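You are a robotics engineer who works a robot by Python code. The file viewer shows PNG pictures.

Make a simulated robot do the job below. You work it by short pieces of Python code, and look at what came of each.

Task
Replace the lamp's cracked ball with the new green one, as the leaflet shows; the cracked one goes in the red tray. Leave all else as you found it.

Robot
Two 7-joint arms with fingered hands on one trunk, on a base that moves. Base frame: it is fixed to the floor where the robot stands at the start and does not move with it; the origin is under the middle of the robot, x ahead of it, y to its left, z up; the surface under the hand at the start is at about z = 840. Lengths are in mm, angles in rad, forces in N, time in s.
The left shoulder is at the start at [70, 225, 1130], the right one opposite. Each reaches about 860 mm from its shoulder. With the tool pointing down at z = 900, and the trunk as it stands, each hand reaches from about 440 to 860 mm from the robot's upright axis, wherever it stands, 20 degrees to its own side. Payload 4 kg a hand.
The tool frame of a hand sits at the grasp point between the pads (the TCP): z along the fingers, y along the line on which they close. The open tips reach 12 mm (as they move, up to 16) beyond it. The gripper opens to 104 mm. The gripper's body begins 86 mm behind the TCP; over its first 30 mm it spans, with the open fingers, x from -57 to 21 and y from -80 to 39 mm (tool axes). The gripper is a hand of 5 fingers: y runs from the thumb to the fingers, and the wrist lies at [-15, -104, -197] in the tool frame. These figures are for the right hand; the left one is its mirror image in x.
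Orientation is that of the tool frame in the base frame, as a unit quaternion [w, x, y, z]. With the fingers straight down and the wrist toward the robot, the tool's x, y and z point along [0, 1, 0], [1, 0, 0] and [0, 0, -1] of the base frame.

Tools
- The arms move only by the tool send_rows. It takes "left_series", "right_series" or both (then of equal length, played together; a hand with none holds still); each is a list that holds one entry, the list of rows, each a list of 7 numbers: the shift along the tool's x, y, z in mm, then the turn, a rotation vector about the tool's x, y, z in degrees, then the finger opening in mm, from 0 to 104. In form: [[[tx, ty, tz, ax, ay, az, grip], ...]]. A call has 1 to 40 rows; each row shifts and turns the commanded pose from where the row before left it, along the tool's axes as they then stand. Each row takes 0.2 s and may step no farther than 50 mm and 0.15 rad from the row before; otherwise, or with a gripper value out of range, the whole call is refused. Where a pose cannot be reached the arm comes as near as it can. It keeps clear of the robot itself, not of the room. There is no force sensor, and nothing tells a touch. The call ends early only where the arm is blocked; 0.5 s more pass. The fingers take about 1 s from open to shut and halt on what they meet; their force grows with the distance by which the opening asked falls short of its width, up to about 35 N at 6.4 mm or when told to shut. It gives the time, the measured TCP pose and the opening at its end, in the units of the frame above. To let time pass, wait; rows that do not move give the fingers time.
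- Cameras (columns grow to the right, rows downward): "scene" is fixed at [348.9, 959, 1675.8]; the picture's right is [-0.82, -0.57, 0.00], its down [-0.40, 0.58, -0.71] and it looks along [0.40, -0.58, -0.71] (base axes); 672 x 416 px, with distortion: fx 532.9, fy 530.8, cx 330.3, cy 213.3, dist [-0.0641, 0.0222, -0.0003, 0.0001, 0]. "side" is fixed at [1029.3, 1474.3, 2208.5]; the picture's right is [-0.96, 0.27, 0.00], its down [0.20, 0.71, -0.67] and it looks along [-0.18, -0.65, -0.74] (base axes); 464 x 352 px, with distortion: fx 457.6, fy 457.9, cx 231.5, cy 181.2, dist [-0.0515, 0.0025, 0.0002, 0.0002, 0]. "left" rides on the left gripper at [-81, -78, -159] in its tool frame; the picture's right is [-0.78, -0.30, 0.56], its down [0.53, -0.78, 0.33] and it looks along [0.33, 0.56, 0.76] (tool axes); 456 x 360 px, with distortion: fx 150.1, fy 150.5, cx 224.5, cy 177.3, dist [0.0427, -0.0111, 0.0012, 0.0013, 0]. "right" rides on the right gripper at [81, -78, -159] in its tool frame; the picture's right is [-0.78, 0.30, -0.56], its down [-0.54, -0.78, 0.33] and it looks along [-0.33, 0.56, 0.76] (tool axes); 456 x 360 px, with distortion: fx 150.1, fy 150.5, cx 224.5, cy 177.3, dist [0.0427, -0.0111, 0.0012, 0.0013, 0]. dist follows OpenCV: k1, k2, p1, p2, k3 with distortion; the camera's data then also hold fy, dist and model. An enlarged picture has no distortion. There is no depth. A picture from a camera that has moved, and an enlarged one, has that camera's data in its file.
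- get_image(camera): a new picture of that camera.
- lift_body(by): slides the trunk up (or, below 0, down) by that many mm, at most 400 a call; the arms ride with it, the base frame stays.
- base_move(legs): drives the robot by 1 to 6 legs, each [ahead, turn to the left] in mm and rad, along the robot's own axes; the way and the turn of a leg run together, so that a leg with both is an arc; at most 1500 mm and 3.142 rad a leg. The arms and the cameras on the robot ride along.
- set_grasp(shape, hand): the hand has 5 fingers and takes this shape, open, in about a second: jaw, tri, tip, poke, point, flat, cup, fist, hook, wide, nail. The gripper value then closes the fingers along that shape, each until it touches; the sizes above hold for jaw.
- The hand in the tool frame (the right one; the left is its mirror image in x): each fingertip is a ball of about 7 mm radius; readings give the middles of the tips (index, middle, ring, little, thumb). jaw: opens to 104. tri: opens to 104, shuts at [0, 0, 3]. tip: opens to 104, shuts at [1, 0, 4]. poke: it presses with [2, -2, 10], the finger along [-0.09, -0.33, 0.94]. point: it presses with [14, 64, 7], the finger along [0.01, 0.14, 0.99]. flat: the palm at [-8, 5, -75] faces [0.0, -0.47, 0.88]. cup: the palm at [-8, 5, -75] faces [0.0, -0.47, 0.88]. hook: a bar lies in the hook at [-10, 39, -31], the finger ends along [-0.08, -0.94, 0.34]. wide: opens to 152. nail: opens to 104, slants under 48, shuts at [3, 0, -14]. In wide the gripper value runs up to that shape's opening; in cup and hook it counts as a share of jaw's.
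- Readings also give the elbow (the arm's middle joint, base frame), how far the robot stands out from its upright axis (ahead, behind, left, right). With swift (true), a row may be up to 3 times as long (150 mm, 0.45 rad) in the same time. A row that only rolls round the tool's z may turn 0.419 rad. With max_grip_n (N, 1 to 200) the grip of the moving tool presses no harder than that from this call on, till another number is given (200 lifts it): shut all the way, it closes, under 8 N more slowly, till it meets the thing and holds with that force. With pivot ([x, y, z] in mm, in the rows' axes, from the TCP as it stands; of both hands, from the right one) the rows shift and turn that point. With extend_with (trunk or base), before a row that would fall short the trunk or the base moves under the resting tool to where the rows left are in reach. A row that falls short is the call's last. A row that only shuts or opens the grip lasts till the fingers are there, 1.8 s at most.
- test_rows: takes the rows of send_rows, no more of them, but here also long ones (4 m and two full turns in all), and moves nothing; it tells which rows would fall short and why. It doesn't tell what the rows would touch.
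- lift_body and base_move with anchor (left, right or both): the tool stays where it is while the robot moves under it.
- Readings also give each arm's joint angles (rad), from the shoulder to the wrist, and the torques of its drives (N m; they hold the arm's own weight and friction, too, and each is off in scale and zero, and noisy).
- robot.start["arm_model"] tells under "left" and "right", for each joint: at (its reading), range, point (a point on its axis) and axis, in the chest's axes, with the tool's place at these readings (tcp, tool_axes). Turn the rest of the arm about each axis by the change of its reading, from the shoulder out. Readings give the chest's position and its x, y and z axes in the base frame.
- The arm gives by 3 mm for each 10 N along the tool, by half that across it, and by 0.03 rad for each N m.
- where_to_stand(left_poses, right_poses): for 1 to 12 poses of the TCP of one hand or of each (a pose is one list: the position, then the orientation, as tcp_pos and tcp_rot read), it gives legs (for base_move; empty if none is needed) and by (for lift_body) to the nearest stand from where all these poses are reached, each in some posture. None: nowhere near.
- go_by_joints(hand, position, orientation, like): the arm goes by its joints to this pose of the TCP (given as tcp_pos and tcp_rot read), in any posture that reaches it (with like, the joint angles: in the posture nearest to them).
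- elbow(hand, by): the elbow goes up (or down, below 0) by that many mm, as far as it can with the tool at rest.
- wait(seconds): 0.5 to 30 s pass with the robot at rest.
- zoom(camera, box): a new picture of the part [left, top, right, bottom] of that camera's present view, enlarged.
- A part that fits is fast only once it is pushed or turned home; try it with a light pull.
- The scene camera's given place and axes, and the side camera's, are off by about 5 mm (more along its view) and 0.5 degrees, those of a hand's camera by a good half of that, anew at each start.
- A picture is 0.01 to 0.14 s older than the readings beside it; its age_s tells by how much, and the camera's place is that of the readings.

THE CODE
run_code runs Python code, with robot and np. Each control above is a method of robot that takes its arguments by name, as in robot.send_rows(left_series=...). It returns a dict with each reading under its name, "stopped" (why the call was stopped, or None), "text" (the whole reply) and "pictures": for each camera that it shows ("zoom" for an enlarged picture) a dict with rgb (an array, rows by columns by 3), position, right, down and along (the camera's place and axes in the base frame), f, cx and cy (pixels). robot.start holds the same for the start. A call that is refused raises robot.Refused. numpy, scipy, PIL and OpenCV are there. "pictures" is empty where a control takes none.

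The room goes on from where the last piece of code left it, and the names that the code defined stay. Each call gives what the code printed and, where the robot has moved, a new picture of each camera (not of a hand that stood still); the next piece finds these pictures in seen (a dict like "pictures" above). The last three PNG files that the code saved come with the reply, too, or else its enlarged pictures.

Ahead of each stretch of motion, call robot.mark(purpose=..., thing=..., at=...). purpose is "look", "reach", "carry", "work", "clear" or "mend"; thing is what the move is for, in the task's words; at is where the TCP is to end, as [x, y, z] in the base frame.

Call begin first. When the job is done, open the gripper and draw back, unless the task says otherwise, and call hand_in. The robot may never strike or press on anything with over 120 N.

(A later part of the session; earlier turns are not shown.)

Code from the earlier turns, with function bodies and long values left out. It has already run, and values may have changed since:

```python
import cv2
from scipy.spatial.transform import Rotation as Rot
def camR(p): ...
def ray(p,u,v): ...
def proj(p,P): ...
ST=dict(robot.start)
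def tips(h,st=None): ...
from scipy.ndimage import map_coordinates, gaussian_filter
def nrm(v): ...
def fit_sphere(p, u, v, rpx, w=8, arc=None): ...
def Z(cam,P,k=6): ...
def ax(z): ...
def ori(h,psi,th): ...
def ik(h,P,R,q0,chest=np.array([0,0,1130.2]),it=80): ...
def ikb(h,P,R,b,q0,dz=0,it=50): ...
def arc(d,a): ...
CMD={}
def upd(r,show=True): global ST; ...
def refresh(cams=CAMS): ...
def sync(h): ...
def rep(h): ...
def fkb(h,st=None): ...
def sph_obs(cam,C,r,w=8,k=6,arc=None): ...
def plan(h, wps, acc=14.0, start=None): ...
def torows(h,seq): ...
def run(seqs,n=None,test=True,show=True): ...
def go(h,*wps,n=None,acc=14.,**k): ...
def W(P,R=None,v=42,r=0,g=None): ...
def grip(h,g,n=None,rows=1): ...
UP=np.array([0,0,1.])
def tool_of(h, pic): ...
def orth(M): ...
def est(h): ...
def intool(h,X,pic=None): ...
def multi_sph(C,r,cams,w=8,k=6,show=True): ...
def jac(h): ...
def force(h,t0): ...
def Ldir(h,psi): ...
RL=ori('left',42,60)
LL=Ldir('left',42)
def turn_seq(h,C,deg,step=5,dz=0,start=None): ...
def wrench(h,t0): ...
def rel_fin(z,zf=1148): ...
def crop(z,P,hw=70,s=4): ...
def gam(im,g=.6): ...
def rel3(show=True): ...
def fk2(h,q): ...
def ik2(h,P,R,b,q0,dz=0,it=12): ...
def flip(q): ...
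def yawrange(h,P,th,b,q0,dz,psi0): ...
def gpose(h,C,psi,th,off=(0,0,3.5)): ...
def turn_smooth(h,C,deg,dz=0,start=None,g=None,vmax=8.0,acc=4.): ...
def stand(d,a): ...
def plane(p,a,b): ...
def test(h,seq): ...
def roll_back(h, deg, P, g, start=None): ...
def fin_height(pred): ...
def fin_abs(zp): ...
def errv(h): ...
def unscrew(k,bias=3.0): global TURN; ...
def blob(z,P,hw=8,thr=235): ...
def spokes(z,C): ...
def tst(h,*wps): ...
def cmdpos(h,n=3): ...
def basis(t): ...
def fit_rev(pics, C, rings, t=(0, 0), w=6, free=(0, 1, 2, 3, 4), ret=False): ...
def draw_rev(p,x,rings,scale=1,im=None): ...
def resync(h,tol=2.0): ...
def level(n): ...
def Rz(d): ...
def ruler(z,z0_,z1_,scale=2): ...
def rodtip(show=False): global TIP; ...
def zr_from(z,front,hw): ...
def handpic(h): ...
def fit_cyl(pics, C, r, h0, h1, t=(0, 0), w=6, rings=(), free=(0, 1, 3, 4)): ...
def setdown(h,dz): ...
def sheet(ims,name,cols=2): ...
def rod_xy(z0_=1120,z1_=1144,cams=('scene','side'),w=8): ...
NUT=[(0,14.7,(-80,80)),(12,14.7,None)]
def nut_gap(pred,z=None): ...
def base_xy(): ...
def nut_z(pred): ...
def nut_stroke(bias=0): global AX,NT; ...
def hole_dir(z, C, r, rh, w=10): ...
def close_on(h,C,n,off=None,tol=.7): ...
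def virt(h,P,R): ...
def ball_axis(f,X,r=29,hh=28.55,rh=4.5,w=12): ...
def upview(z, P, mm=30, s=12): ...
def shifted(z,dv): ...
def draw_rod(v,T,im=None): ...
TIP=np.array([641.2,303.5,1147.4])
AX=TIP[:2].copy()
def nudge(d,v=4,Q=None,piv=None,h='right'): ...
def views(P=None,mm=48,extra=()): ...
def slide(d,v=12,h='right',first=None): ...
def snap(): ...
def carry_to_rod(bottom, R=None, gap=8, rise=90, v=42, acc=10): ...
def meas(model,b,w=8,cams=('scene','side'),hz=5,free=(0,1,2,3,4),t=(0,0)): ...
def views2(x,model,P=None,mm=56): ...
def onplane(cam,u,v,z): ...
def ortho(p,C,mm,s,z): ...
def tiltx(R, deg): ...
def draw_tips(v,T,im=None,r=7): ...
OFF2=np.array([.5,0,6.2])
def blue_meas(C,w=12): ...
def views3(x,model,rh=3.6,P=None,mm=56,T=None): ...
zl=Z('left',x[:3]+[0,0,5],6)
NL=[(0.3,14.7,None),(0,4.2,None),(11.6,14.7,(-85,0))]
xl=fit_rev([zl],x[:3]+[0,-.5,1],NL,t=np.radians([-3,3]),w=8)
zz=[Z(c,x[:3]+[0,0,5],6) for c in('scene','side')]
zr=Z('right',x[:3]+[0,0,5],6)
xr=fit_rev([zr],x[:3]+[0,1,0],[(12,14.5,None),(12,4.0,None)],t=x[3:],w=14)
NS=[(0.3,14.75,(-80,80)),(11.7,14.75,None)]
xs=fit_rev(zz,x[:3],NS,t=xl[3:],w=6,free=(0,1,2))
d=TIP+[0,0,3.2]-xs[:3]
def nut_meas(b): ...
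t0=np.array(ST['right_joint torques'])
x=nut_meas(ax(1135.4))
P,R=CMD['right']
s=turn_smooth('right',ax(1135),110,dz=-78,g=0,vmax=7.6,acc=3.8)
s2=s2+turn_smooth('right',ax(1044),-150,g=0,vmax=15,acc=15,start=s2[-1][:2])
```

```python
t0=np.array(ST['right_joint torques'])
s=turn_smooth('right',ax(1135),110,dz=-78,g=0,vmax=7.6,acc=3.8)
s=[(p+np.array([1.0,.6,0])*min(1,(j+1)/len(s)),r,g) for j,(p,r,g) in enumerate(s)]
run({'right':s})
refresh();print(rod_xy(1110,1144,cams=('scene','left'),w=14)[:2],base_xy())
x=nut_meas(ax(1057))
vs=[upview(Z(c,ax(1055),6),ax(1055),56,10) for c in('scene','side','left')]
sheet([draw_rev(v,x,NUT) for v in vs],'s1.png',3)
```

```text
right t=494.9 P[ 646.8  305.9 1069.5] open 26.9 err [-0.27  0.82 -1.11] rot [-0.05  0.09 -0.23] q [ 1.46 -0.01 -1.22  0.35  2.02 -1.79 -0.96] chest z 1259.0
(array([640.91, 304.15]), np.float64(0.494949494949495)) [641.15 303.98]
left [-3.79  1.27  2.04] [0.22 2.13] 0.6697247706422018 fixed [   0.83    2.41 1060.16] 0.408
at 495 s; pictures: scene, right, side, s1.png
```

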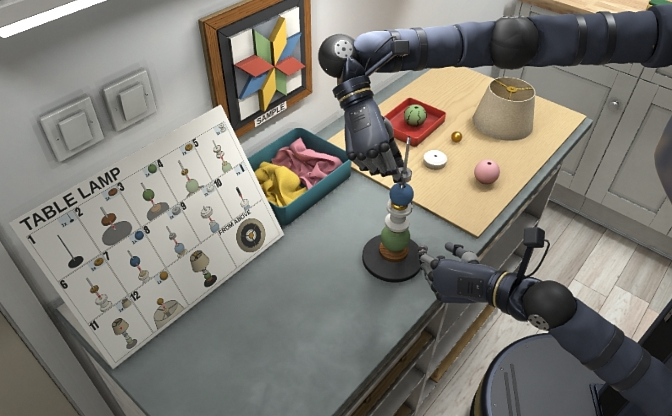

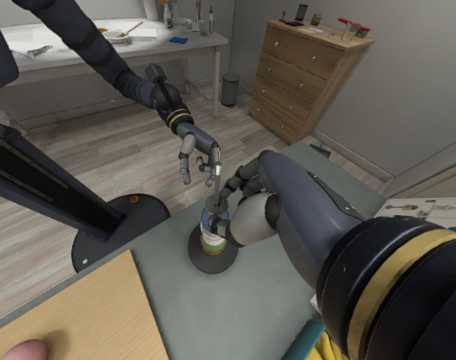

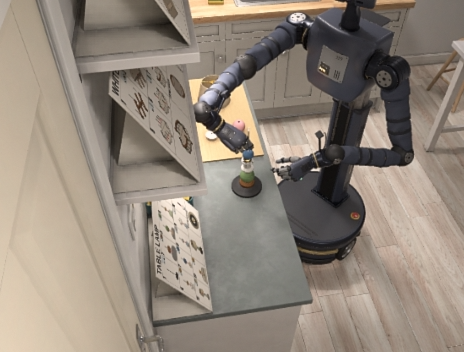

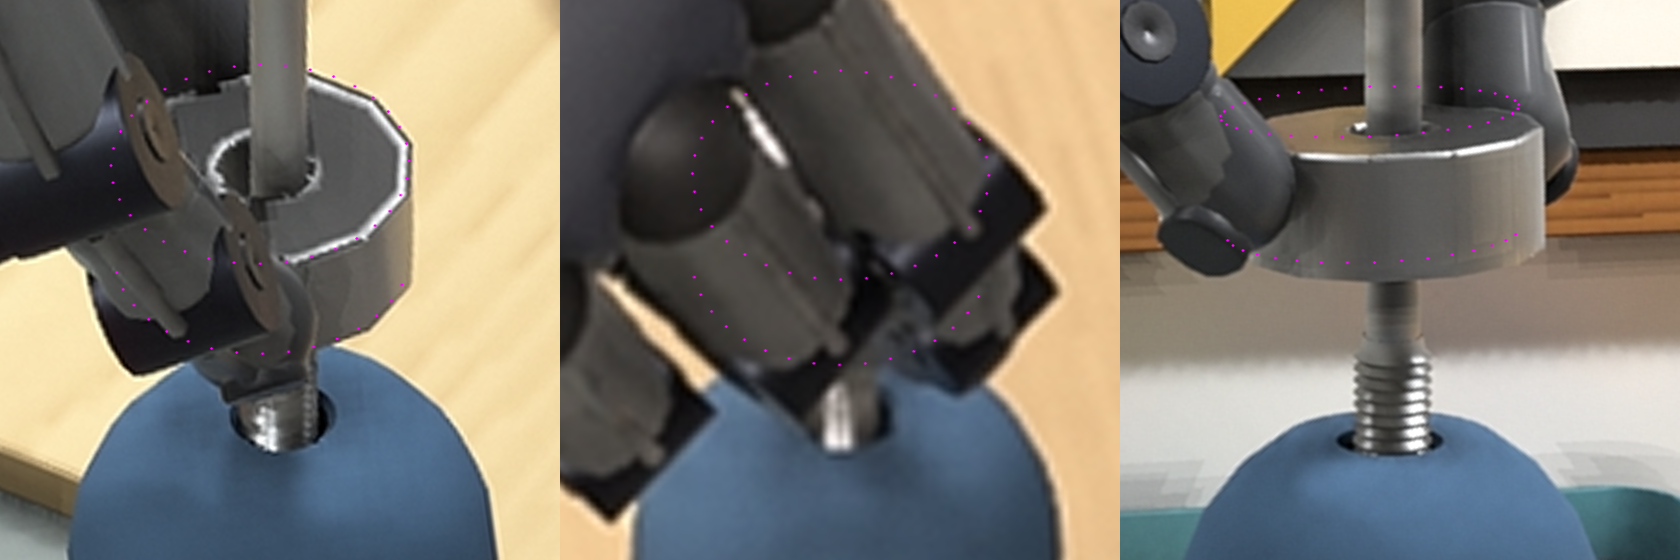

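```python
print('gap',nut_z(19.5)[0])
resync('right');P,R=CMD['right'];t0=np.array(ST['right_joint torques']);d=np.array([-1.6,.1,0])
robot.mark(purpose='work',thing='nut (screw on)',at=list(P+d-UP*20))
go('right',W(P+d+[0,0,-4],R,v=3,r=1),W(P+d+[0,0,-15.5],R,v=3),acc=6,show=False)
print(errv('right'),force('right',t0)[0])
refresh();g,im=nut_z(4.5);print('gap',g,rod_xy(1110,1144,cams=('scene','left'),w=14)[:2],base_xy())
vs=[upview(Z(c,ax(1045),6),ax(1045),56,10) for c in('scene','left')]
sheet([v['rgb'] for v in vs]+[im],'s1.png',3)
```

```text
gap 20.080965430575453
[0.47 1.31 0.34] [ 0.4  -0.37 -2.24]
gap 4.583343239605803 (array([640.41, 305.76]), np.float64(0.41836734693877553)) [641.15 303.98]
at 497 s; pictures: scene, right, side, s1.png
```

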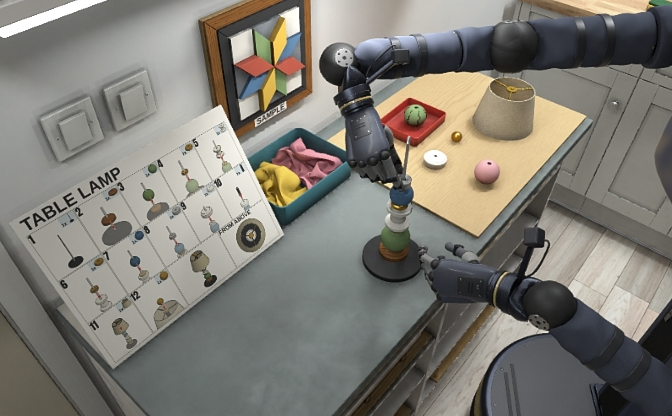

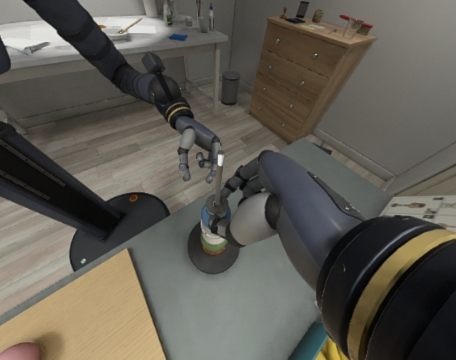

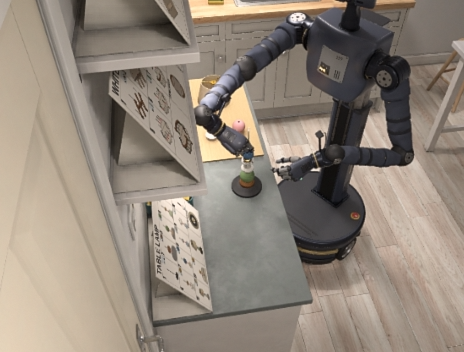

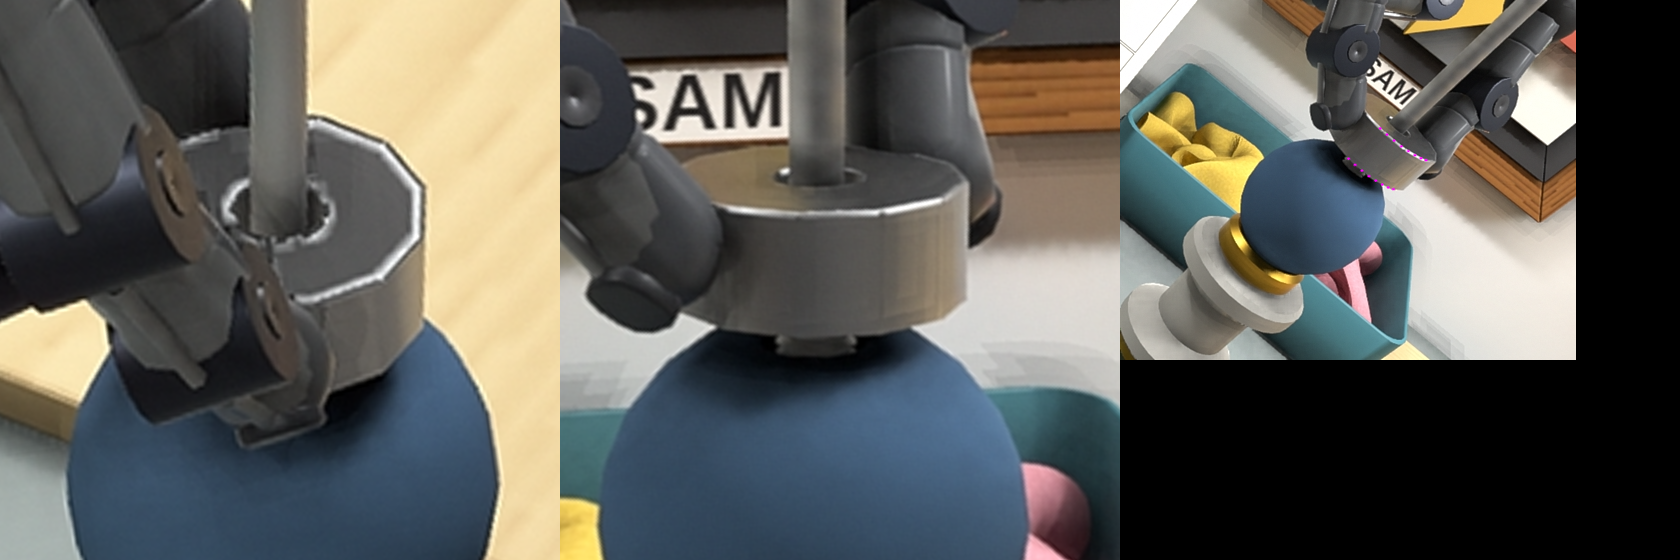

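```python
resync('right');P,R=CMD['right'];t0=np.array(ST['right_joint torques'])
Cc=ax(1049)+[-.9,.2,0]
t=turn_smooth('right',Cc,-152,dz=-.53,g=0,vmax=8.4,acc=4.2)
s=[(p+np.array([0,-.9,-1.5])*min(1,(j+1)/3)+np.array([.6,.7,0])*(j+1)/len(t),r,g) for j,(p,r,g) in enumerate(t)]
run({'right':s});NT=152
refresh();print(rod_xy(1110,1144,w=14)[:2],base_xy())
def nut_z2(pred,arc=(-70,10)):
    z=Z('left',ax(1035),5);C=ax(1018.8);u,v=proj(z,C);c=camR(z)@(C-z['position'])
    f=fit_sphere(z,u,v,21.9*z['f']/c[2],w=14);o,d=ray(z,*f['uv']);t=((AX-o[:2])@d[:2])/(d[:2]@d[:2]);X=o+t*d
    M=[(0,14.75,arc),(12,14.75,arc)]
    x=fit_rev([z],X+[0,0,19.4+pred],M,w=7,free=(2,))
    v=upview(z,ax(1042),50,10);return x[2]-X[2]-19.4,draw_rev(v,x,M)
g,im=nut_z2(4.1);print('gap',g)
sheet([upview(Z('scene',ax(1045),6),ax(1045),50,10)['rgb'],im],'s1.png',2)
```

```text
right t=501.1 P[ 637.4  298.2 1054.5] open 25.7 err [ 0.37 -1.57  1.42] rot [ 0.2  -0.14 -0.54] q [ 1.27  0.23 -1.4   1.81  0.47 -2.    2.53] chest z 1259.9
(array([641.15, 303.69]), np.float64(0.63)) [641.16 303.97]
gap 4.519285196471948
at 501 s; pictures: scene, right, side, s1.png
```

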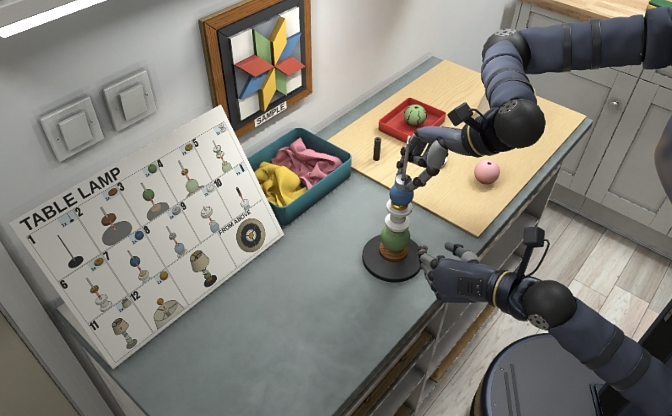

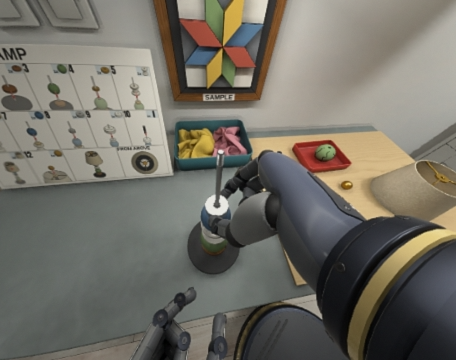

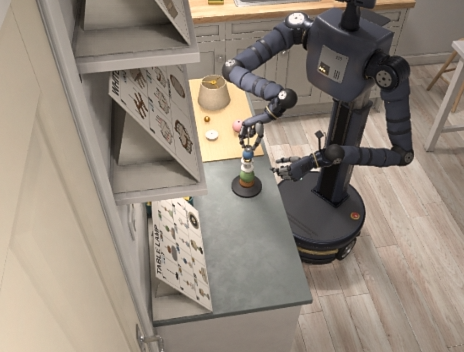

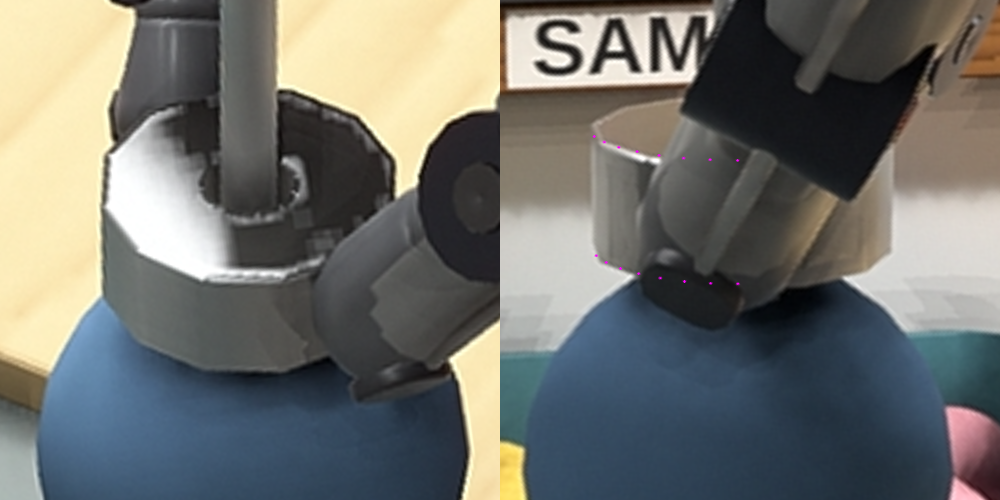

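```python
def nut_pose(psi,zb): 
    R=tiltx(ori('right',psi,26),1.5);return ax(zb+5.5)-R@OFF2,R
def blend_to(seq,P1,R1,k=None):
    k=k or len(seq);dP=P1-seq[-1][0];rv=Rot.from_matrix(seq[-1][1].T@R1).as_rotvec()
    return [(p+dP*min(1,(j+1)/k),r@Rot.from_rotvec(rv*min(1,(j+1)/k)).as_matrix(),g) for j,(p,r,g) in enumerate(seq)]
def yaw(R): return np.degrees(np.arctan2(R[1,1],R[0,1]))
COR=np.zeros(3);NLOG=[]
def nut_back(gap):
    global AX,COR
    resync('right');zb=1038.6+gap;P0,R0_=CMD['right'];P,R=nut_pose(122,zb)
    back=turn_smooth('right',ax(zb),yaw(R)-yaw(R0_),g=46,vmax=8.3,acc=4.2)
    run({'right':[(P0,R0_,46)]+blend_to(back,P+COR,R)},show=False,n=12)
    refresh(['scene','side','left','right']);b=base_xy();AX=b+[.05,-.35]
    g,im=nut_z(gap);print('turn',NT,'gap %.2f'%g,'base',b,'pinch-axis',est('right')+R@OFF2-ax(zb+5.5),'err',errv('right'));NLOG.append((NT,g));return g,im
def nut_turn(gap,bias=1.0,deg=154):
    global NT,COR
    zb=1038.6+gap;P,R=CMD['right'];d=ax(zb+5.5)-(est('right')+R@OFF2);d=d*(np.linalg.norm(d)>1.3);P=P+d;COR=COR+d*.7
    s=([(P,R,46)] if d.any() else [])+[(P,R,0)]
    t=turn_smooth('right',ax(zb),-deg,dz=-.53*deg/154,g=0,vmax=8.4,acc=4.2,start=(P,R))
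    P1,R1=nut_pose(122-deg,zb-.53*deg/154);t=blend_to(t,P1+ENDC,R1)
    t=[(p-UP*bias*min(1,(j+1)/3),r,g) for j,(p,r,g) in enumerate(t)]
    run({'right':s+t},show=False);NT+=deg;refresh(['scene','side','left','right'])
    print('   end: rod',rod_xy(1110,1144,w=14)[0]-AX,'err',errv('right'),'open',ST['right_opening'],'tq',ST['right_joint torques'][4:])
ENDC=np.array([0,.8,0])
g,im=nut_back(4.2)
sheet([upview(Z(c,ax(1045),6),ax(1045),70,8)['rgb'] for c in('scene','left')]+[im],'s1.png',3)
```

```text
Traceback (most recent call last):
  File "code138", line 13, in nut_back
    refresh(['scene','side','left','right']);b=base_xy();AX=b+[.05,-.35]
                                               ~~~~~~~^^
  File "code73", line 3, in base_xy
    xb,e=fit_circle([Z('scene',ax(850),6),Z('side',ax(850),6)],np.r_[AX,837.6],62.4,w=10,arcs=(-100,20),free=(0,1));return xb[:2]
                     ~^^^^^^^^^^^^^^^^^^^
  File "code11", line 2, in Z
    def Z(cam,P,k=6): return fix(zat(cam,P,k,ref=fix(CUR[cam],cam)),cam)
                                                 ~~~^^^^^^^^^^^^^^
  File "code10", line 12, in fix
    c=COR[cam] if c is None else c
      ~~~^^^^^
IndexError: only integers, slices (`:`), ellipsis (`...`), numpy.newaxis (`None`) and integer or boolean arrays are valid indices
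at 507 s; pictures: scene, right, side
```

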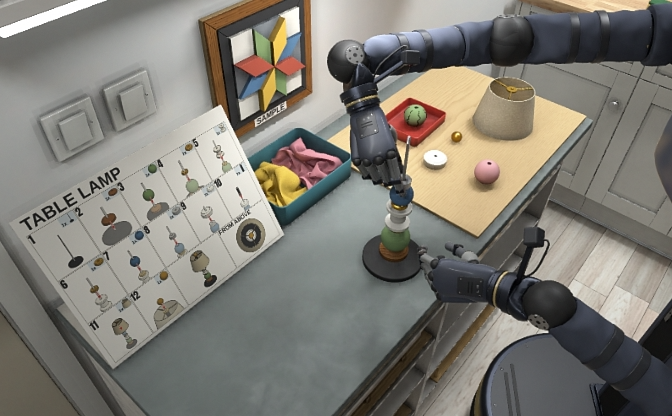

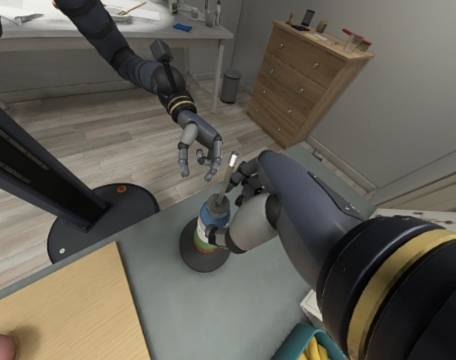

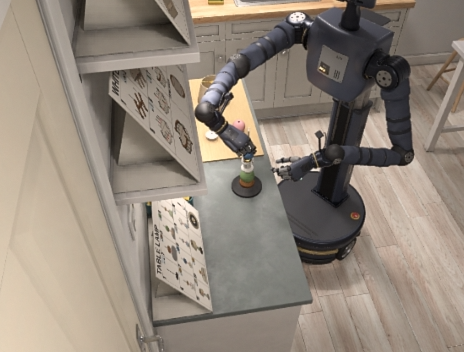

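```python
import linecache
found={}
def scan(o,dep=0):
    if isinstance(o,dict):
        if 'raw' in o and 'cam' in o:
            p=o['raw'];R=camR(p);c=np.r_[R@(np.array(o['position'])-np.array(p['position'])),Rot.from_matrix(camR(o)@R.T).as_rotvec()]
            found.setdefault(o['cam'],[]).append((c,cur,'raw' in p))
        elif dep<2:
            for v in o.values(): scan(v,dep+1)
    elif isinstance(o,(list,tuple)) and dep<2:
        for v in o[:20]: scan(v,dep+1)
for cur in ['zz','zl','zr','fs','f']: scan(globals()[cur])
for c,l in found.items():
    for x_,n,dbl in l: print(c,n,dbl,x_[:3],np.degrees(x_[3:]))
```

```text
scene zz False [ 0.32  2.07 -0.95] [-0.08 -0.22  0.34]
scene fs False [ 0.32  2.07 -0.95] [-0.08 -0.22  0.34]
side zz False [ 1.03 -1.17 -4.94] [-0.16 -0.04  0.  ]
side fs False [ 1.03 -1.17 -4.94] [-0.16 -0.04  0.  ]
side f False [ 1.03 -1.17 -4.94] [-0.16 -0.04  0.  ]
left zl False [-0.51 -0.25 -3.2 ] [-0.   -0.04  0.03]
right zr False [ 0.25 -2.11  3.12] [-0.07 -0.13  0.2 ]
at 507 s; pictures: none, as the robot has not moved
```

```python
COR={c:l[0][0] for c,l in found.items()};COR_BAK={c:v.copy() for c,v in COR.items()}
NCOR=np.zeros(3)
def nut_look(gap):
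    global AX
    zb=1038.6+gap;R=CMD['right'][1]
    refresh();b=base_xy();AX=b+[.05,-.35]
    g,im=nut_z(gap);print('turn',NT,'gap %.2f'%g,'base',b,'pinch-axis',est('right')+R@OFF2-ax(zb+5.5),'err',errv('right'));NLOG.append((NT,g));return g,im
def nut_back(gap):
    resync('right');zb=1038.6+gap;P0,R0_=CMD['right'];P,R=nut_pose(122,zb)
    back=turn_smooth('right',ax(zb),yaw(R)-yaw(R0_),g=46,vmax=8.3,acc=4.2)
    run({'right':[(P0,R0_,46)]+blend_to(back,P+NCOR,R)},show=False,n=12)
    return nut_look(gap)
def nut_turn(gap,bias=1.0,deg=154):
    global NT,NCOR
    zb=1038.6+gap;P,R=CMD['right'];d=ax(zb+5.5)-(est('right')+R@OFF2);d=d*(np.linalg.norm(d)>1.3);P=P+d;NCOR=NCOR+d*.7
    s=([(P,R,46)] if d.any() else [])+[(P,R,0)]
    t=turn_smooth('right',ax(zb),-deg,dz=-.53*deg/154,g=0,vmax=8.4,acc=4.2,start=(P,R))
    P1,R1=nut_pose(122-deg,zb-.53*deg/154);t=blend_to(t,P1+ENDC,R1)
    t=[(p-UP*bias*min(1,(j+1)/3),r,g) for j,(p,r,g) in enumerate(t)]
    run({'right':s+t},show=False);NT+=deg;refresh()
    print('   end: rod',rod_xy(1110,1144,w=14)[0]-AX,'err',errv('right'),'open',ST['right_opening'],'tq',ST['right_joint torques'][4:])
g,im=nut_look(4.2)
sheet([upview(Z(c,ax(1045),6),ax(1045),70,8)['rgb'] for c in('scene','left')]+[im],'s1.png',3)
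```

```text
turn 152 gap 3.86 base [641.16 303.96] pinch-axis [ 0.58 -0.61 -0.48] err [ 0.24 -0.8  -0.34]
at 507 s; pictures: s1.png
```

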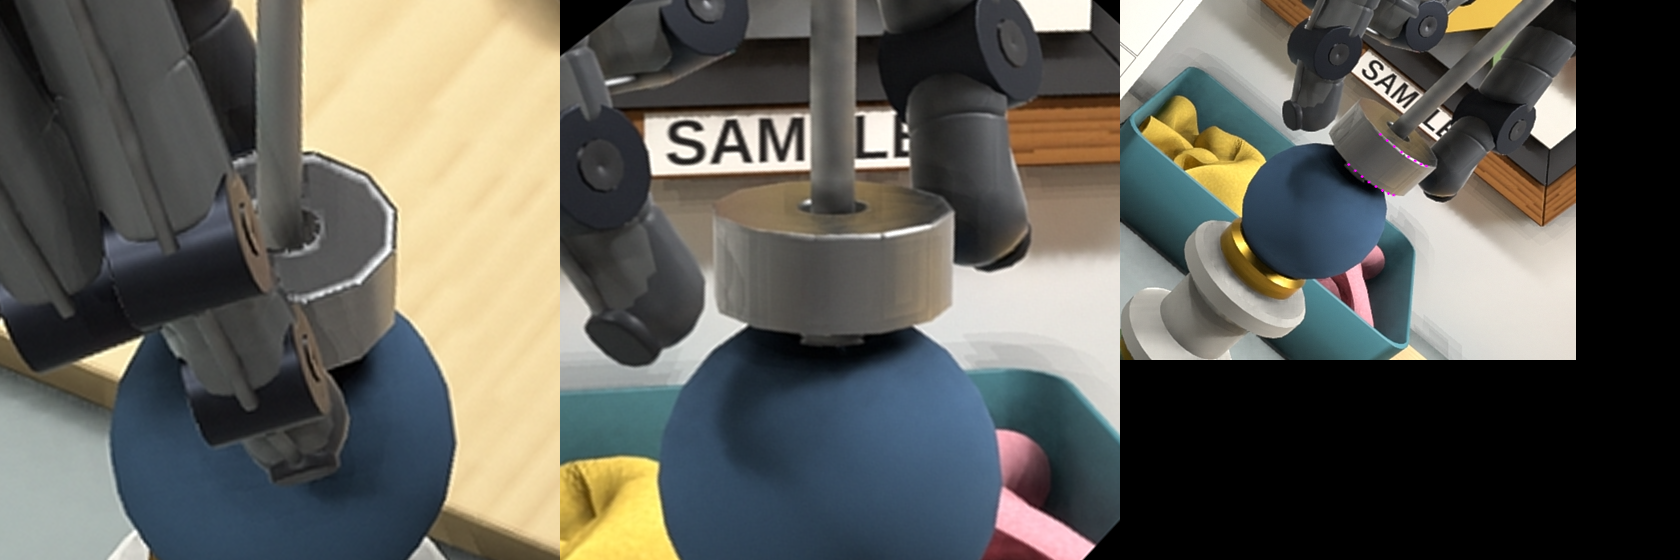

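```python
ims=[]
for i in range(2):
    nut_turn(g);g,im=nut_back(g-.53);ims.append(upview(Z('left',ax(1045),6),ax(1045),60,8)['rgb'])
sheet(ims,'s1.png',3)
```

```text
end: rod [1.03 1.36] err [-0.98 -1.07  0.2 ] open 23.6 tq [-1.45, 0.22, 0.05]
turn 306 gap 3.33 base [641.08 304.07] pinch-axis [ 0.38 -0.21 -1.17] err [ 0.6  -0.17 -1.7 ]
   end: rod [2.33 3.68] err [-2.35 -0.79  0.28] open 23.5 tq [-1.41, 0.16, 0.02]
turn 460 gap 2.78 base [640.7  304.19] pinch-axis [ 0.93 -0.37 -0.25] err [ 0.4   0.4  -0.04]
at 529 s; pictures: scene, side, s1.png
```

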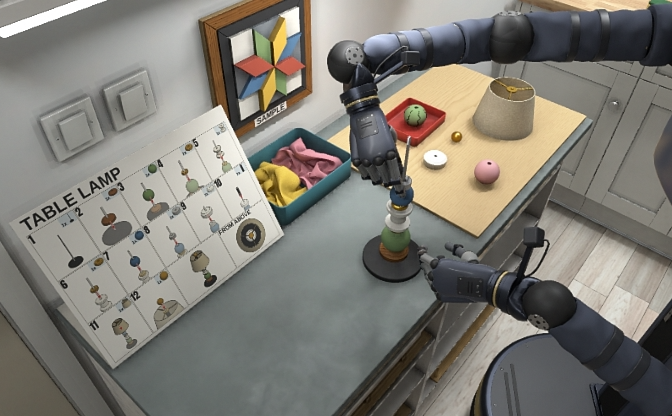

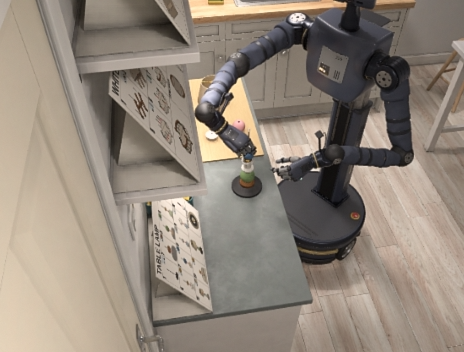

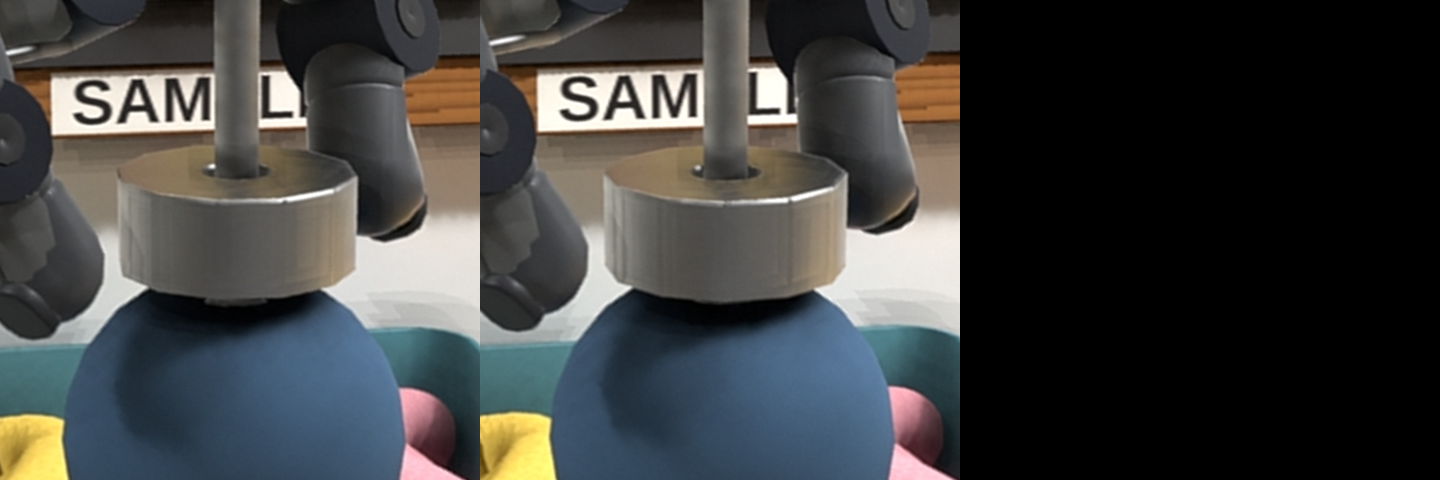

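```python
ENDC=np.array([-1.1,-1.0,0]);ims=[]
for i in range(4):
    nut_turn(g);gp=g-.53;g,im=nut_back(gp);ims.append(upview(Z('left',ax(1045),6),ax(1045),60,8)['rgb'])
    if abs(g-gp)>.45: print('deviates');break
sheet(ims,'s1.png',4)
```

```text
end: rod [-0.09  0.25] err [-0.43  0.54  1.03] open 24.2 tq [-1.33, -0.4, -0.03]
turn 614 gap 2.33 base [640.66 304.33] pinch-axis [1.61 0.34 0.04] err [1.25 0.54 0.44]
   end: rod [-0.05  0.16] err [-0.43  1.19  0.38] open 25.5 tq [-1.11, -0.31, -0.04]
turn 768 gap 1.81 base [640.58 304.32] pinch-axis [-1.09  0.72 -0.74] err [-0.25  0.98 -0.24]
   end: rod [0.06 0.08] err [-2.02 -0.68  0.06] open 22.7 tq [-1.13, -0.08, 0.0]
turn 922 gap 1.26 base [640.57 304.34] pinch-axis [-0.72 -0.96 -0.14] err [-0.17 -0.   -0.38]
   end: rod [ 0.18 -0.23] err [0.7  0.43 0.55] open 24.8 tq [-0.45, -0.71, -0.18]
turn 1076 gap 0.69 base [640.59 304.34] pinch-axis [-0.31  1.9  -0.07] err [-0.05  3.05 -0.25]
at 575 s; pictures: scene, side, s1.png
```

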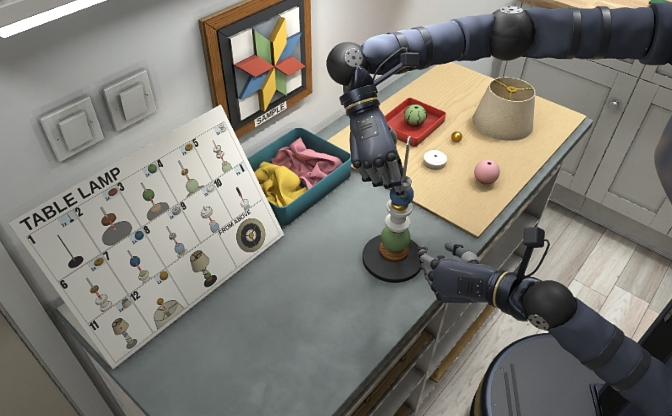

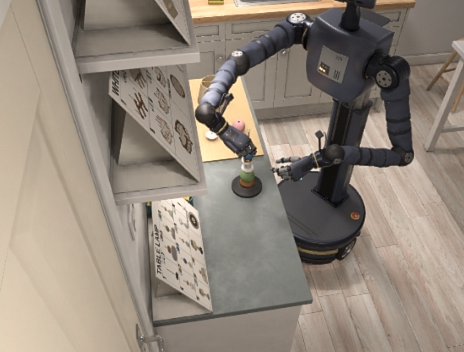

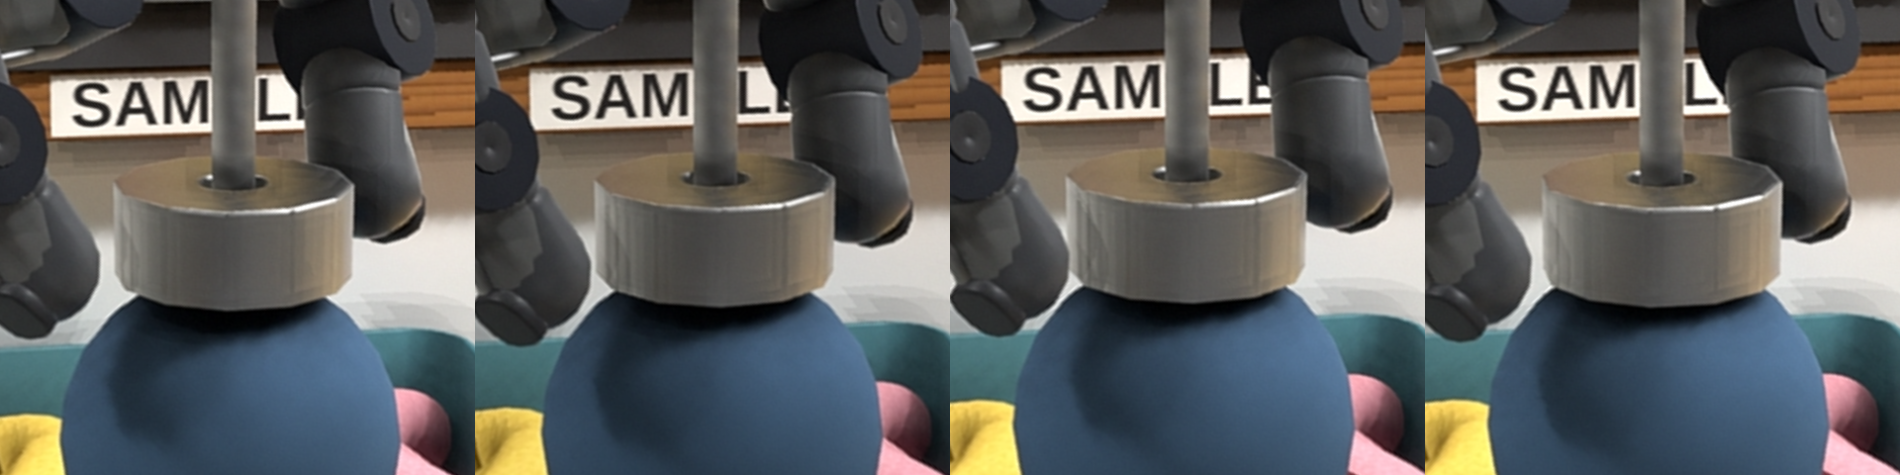

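```python
WOOD0={c:Z(c,ax(865),6) for c in('scene','side','left')}
nut_turn(g);g=g-.53
resync('right');resync('left');zb=1038.6+g;P0,R0_=CMD['right'];P,R=nut_pose(122,zb)
back=turn_smooth('right',ax(zb),yaw(R)-yaw(R0_),g=46,vmax=8.3,acc=4.2)
sr=[(P0,R0_,46)]+blend_to(back,P+NCOR,R)
gl=ax(906.5)-RL@[0,-0.6,4.2]
sl=plan('left',[W(gl+LL*62+UP*22,RL,r=28,g=84,v=12),W(gl+LL*6,RL,v=7,r=3),W(gl,RL,v=3)],acc=4)
print(len(sl),len(sr))
robot.mark(purpose='reach',thing='new green ball (to steady the lamp)',at=list(gl))
run({'right':sr,'left':sl},n=20)
g,im=nut_look(g)
Xc,fc=multi_sph(ax(903.7),29,['scene','side'],w=8);print(Xc)
T=tips('left');print('left tips',T[0],T[4],(T[0]+T[4])/2+RL[:,2]*2-Xc)
vs=[upview(Z(c,ax(905),5),ax(905),130,4.3) for c in('scene','side','left')]
sheet([draw_tips(v,T[[0,4]]+RL[:,2]*2) for v in vs]+[im],'s1.png',2)
```

```text
end: rod [ 0.13 -0.18] err [-0.04  0.4   0.37] open 27.1 tq [-0.67, -0.96, -0.2]
17 21
right t=585.7 P[ 642.9  304.  1048.6] open 46.4 err [-0.35  0.52 -1.58] rot [-0.15  0.26  0.35] q [ 1.47  0.12 -1.49  0.61  2.25 -1.6  -1.  ] chest z 1264.4
left t=585.7 P[639.  306.3 908.5] open 83.8 err [ 0.35 -0.8  -0.1 ] rot [-0.18 -0.06  0.1 ] q [ 0.23  0.24 -0.51  1.68  0.47 -0.61  1.08] chest z 1264.4
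turn 1230 gap 0.36 base [640.59 304.32] pinch-axis [-0.38 -1.5  -0.08] err [-0.25  0.79 -0.59]
  scene 49 [642.03 301.01 900.78] res [ 0.02 -0.09  0.08]
  side 58 [638.38 295.29 893.86] res [-0.04  0.24 -0.2 ]
[641.1  303.14 903.1 ]
left tips [677.28 335.98 906.35] [603.95 270.8  906.47] [ 0.67 -1.04  2.32]
at 586 s; pictures: scene, left, side, s1.png
```

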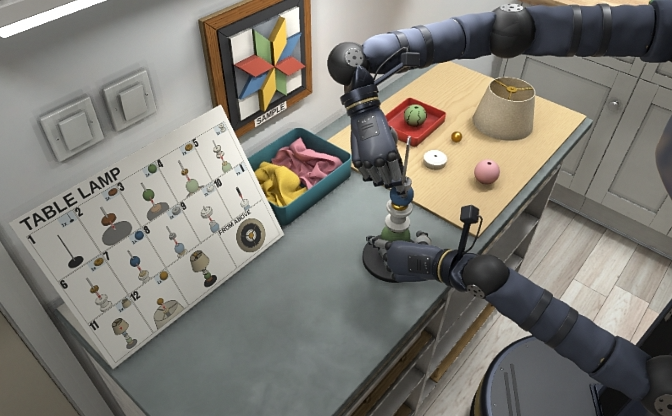

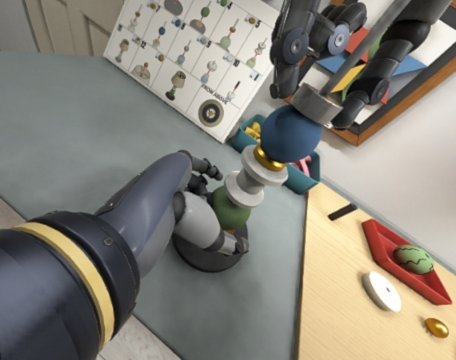

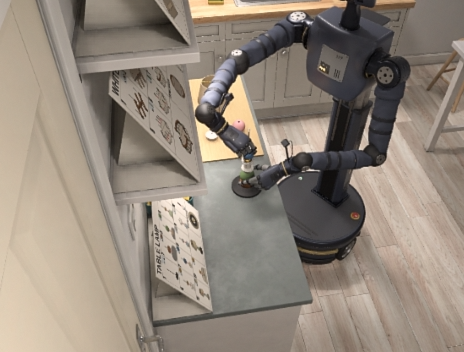

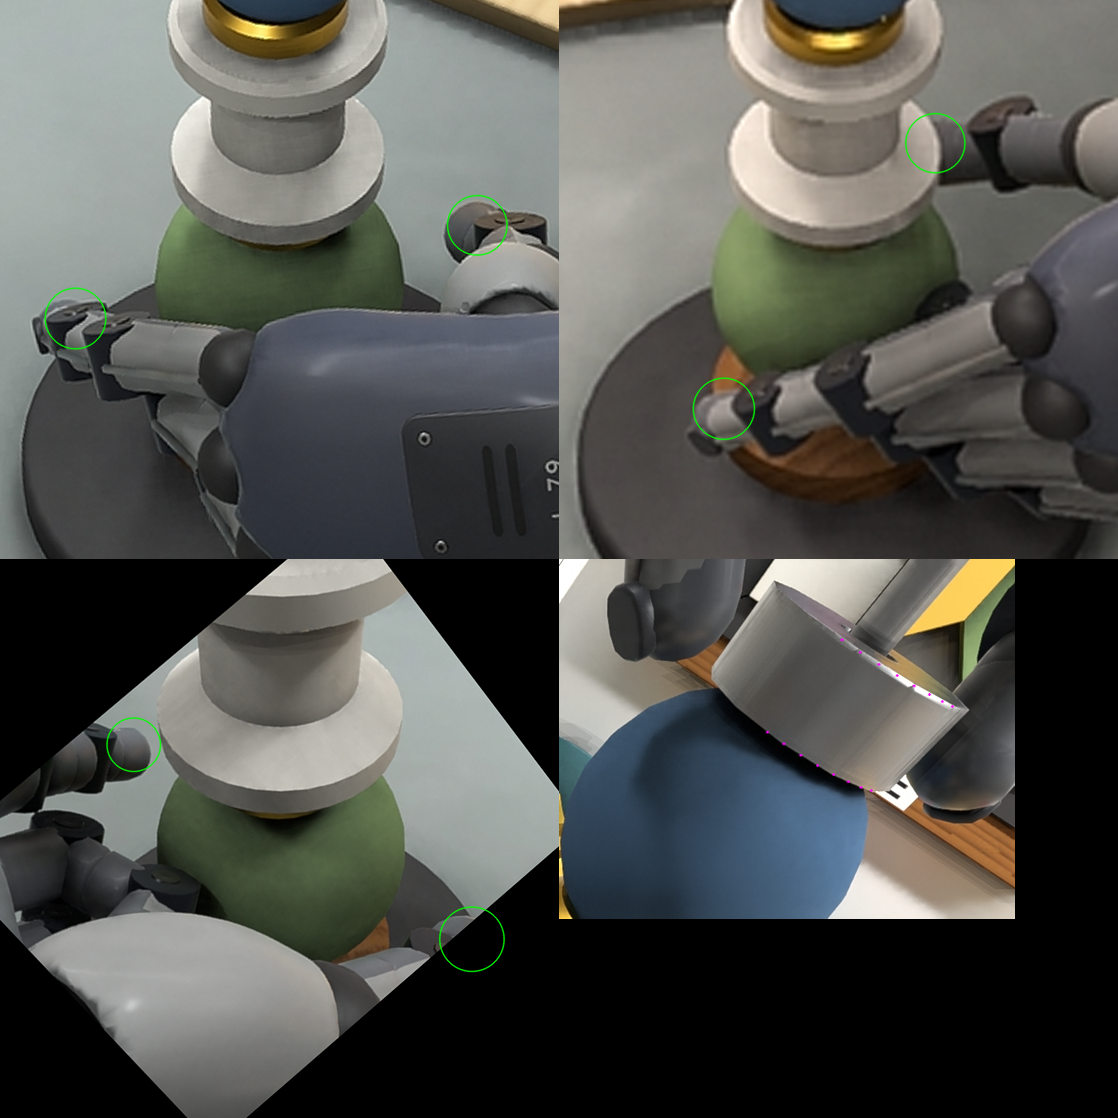

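```python
N0=upview(Z('left',ax(1040),5),ax(1040),50,11)['rgb']
Pl=CMD['left'][0]+[-.9,.4,0]
robot.mark(purpose='work',thing='new green ball (to steady the lamp)',at=list(Pl-UP*5))
run({'left':[(Pl,RL,0)]+plan('left',[W(Pl-UP*5,RL,v=3,g=0)],start=(Pl,RL))},n=26)
print(ST['left_fingertips'],rod_xy(1110,1144,cams=('scene',),w=14)[0]-AX)
robot.mark(purpose='work',thing='nut (screw on)',at=list(CMD['right'][0]))
nut_turn(.16,bias=.5)
rep('right');rep('left')
N1=upview(Z('left',ax(1040),5),ax(1040),50,11)['rgb']
sheet([N0,N1,upview(Z('scene',ax(1045),6),ax(1045),50,11)['rgb']]+[upview(WOOD0['side'],ax(870),110,5)['rgb'],upview(Z('side',ax(870),6),ax(870),110,5)['rgb'],upview(Z('left',ax(900),4),ax(900),110,5)['rgb']],'s1.png',3)
```

```text
left t=588.2 P[637.7 308.3 905.1] open 47.8 err [-0.05  0.8   1.5 ] rot [-0.5   0.08  0.04] q [ 0.23  0.24 -0.51  1.68  0.48 -0.6   1.08] chest z 1264.5
code63:27: RuntimeWarning: Mean of empty slice.
  fit_cyl.q=(np.abs(s.fun)<.8).mean();return x
numpy/_core/_methods.py:144: RuntimeWarning: invalid value encountered in scalar divide
  ret = ret.dtype.type(ret / rcount)
[[-5.1, 31.0, 4.6], [9.1, -3.1, -56.2], [24.9, -6.1, -63.0], [36.1, -6.3, -67.6], [-3.3, -33.6, 3.1]] [ 1803790.78 -3984402.51]
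   end: rod [0.24 2.15] err [-3.03 -0.55 -0.47] open 23.2 tq [-1.76, -0.22, 0.09]
right t=594.1 P[ 634.1  299.6 1048.2] open 23.2 err [-3.65 -0.76 -0.38] rot [0.12 0.27 0.58] q [ 1.72  0.18 -1.86  1.75  0.99 -1.7   2.79] chest z 1257.8
left t=594.1 P[638.1 308.4 905.9] open 45.7 err [0.35 0.9  2.3 ] rot [-0.15 -0.14 -0.03] q [ 0.23  0.24 -0.51  1.69  0.47 -0.61  1.08] chest z 1257.8
at 594 s; pictures: scene, right, left, side, s1.png
```

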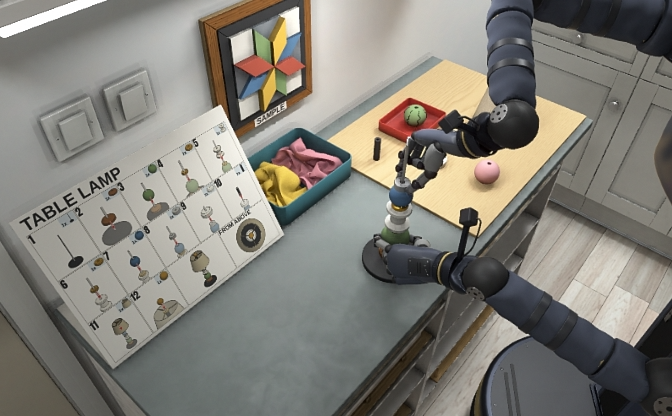

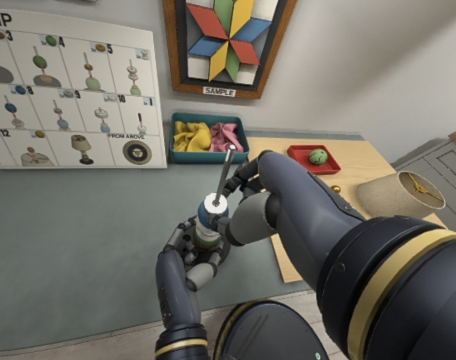

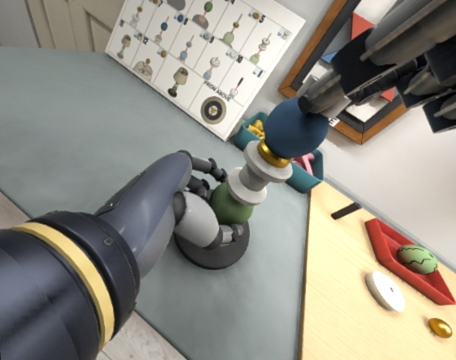

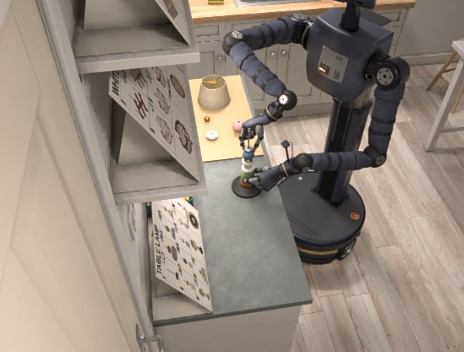

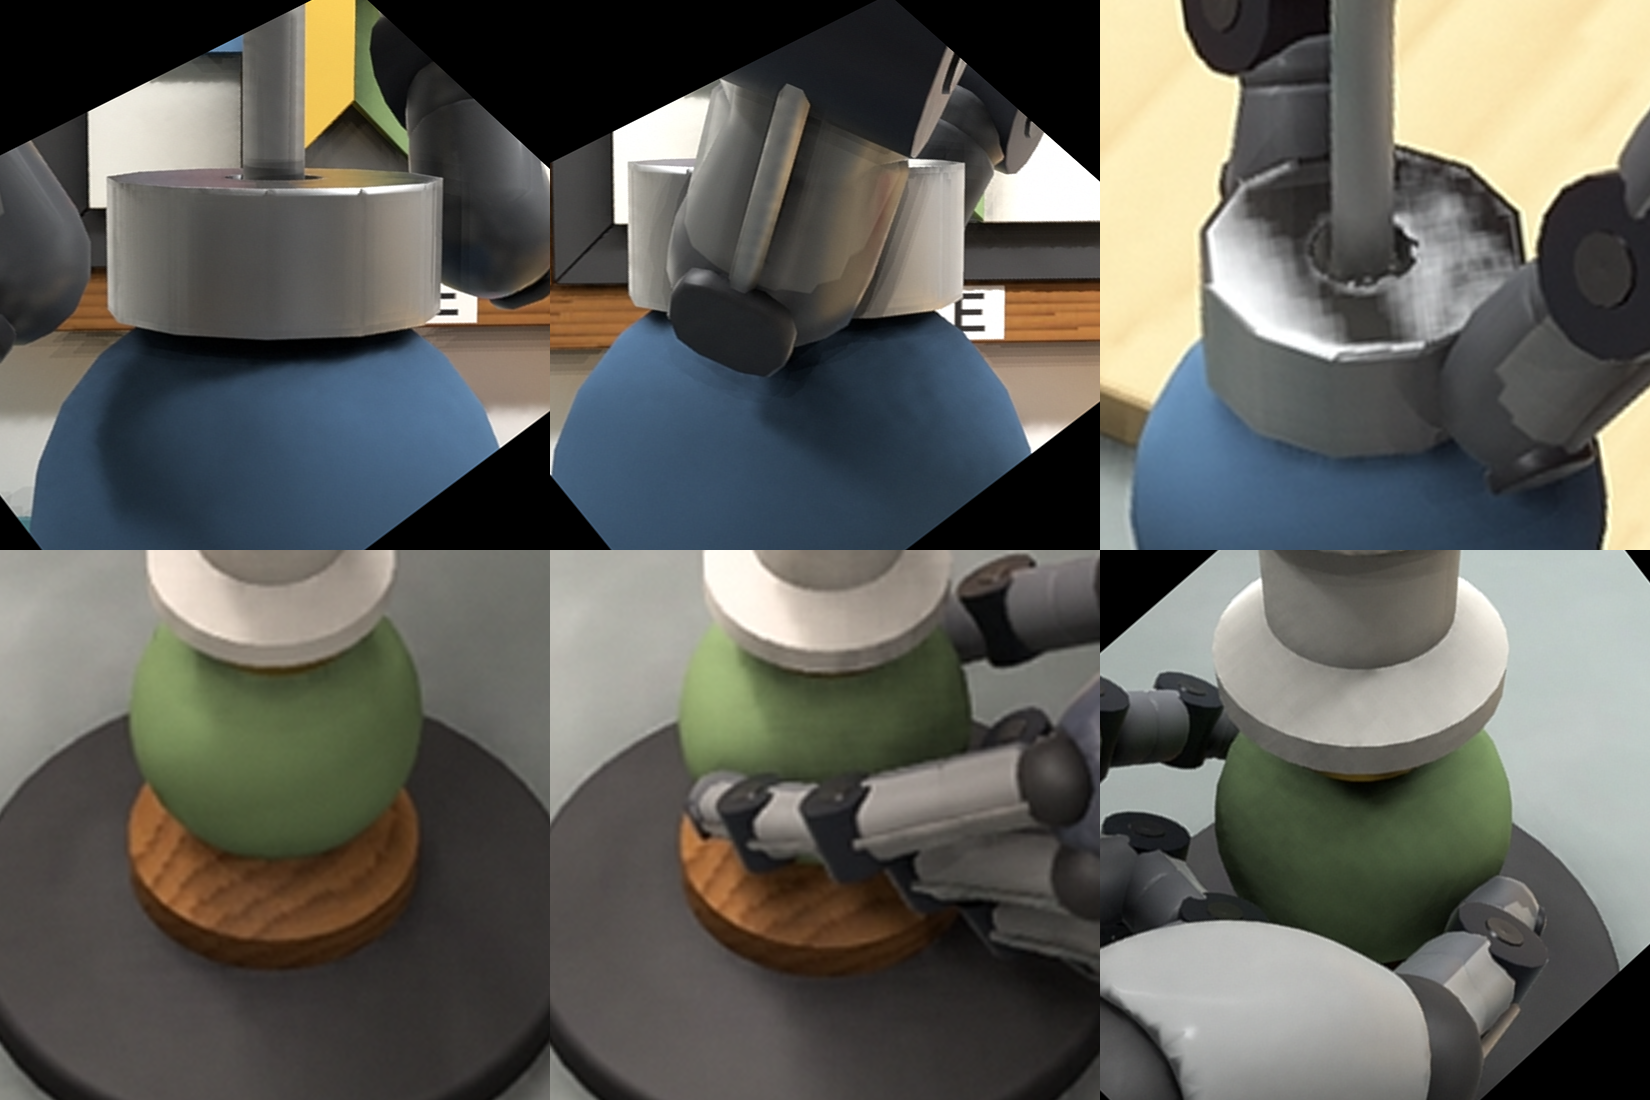

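```python
def nut_phase(cam,zt=1050.2,k=6):
    z=Z(cam,ax(zt),k);x=fit_rev([z],ax(zt),[(0,14.75,None)],w=14,free=(0,1));C=x[:3]
    im=gaussian_filter(z['rgb'].astype(float),(1,1,0));best=[]
    gx=np.gradient(im,axis=1);gy=np.gradient(im,axis=0)
    def score(ph,C,Rr):
        a=np.radians(ph+np.arange(13)*30);V=C+Rr*np.c_[np.cos(a),np.sin(a),0*a];uv=proj(z,V);s=0
        f=np.linspace(.08,.92,9)[:,None];out=[]
        for i in range(12):
            p=uv[i]+(uv[i+1]-uv[i])*f;t=nrm(np.r_[uv[i+1]-uv[i]]);n=np.array([t[1],-t[0]])
            g=np.stack([map_coordinates(gx[...,c]*n[0]+gy[...,c]*n[1] if False else gx[...,c],[p[:,1],p[:,0]],order=1)*n[0]+map_coordinates(gy[...,c],[p[:,1],p[:,0]],order=1)*n[1] for c in range(3)],1)
            out.append(np.sqrt(np.linalg.norm(g.mean(0))))
        return sum(out)
    from scipy.optimize import minimize
    for ph in np.arange(0,30,5.):
        r=minimize(lambda p:-score(p[0]*10,C+[p[1],p[2],0],15+p[3]),[ph/10,0,0,0],method='Nelder-Mead',options=dict(maxfev=220,xatol=.02,fatol=.02,initial_simplex=np.array([ph/10,0,0,0])+np.vstack([np.zeros(4),np.eye(4)*.3])))
        best.append((-r.fun,r.x))
    s,p=max(best,key=lambda b:b[0]);a=np.radians(p[0]*10+np.arange(12)*30);v=upview(z,ax(zt),44,11)
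    im=v['rgb'].copy()
    for u in proj(v,C+[p[1],p[2],0]+(15+p[3])*np.c_[np.cos(a),np.sin(a),0*a]):cv2.circle(im,(int(u[0]),int(u[1])),4,(255,0,255),1)
    return p[0]*10%30,s,im
ims=[]
for c in('right','scene'):
    ph,s,im=nut_phase(c);print(c,ph,s);ims.append(im)
sheet(ims,'s1.png',2)
```

```text
right 14.253322518602998 86.84759618041666
scene 11.403420178504538 76.77836058375729
at 594 s; pictures: s1.png
```

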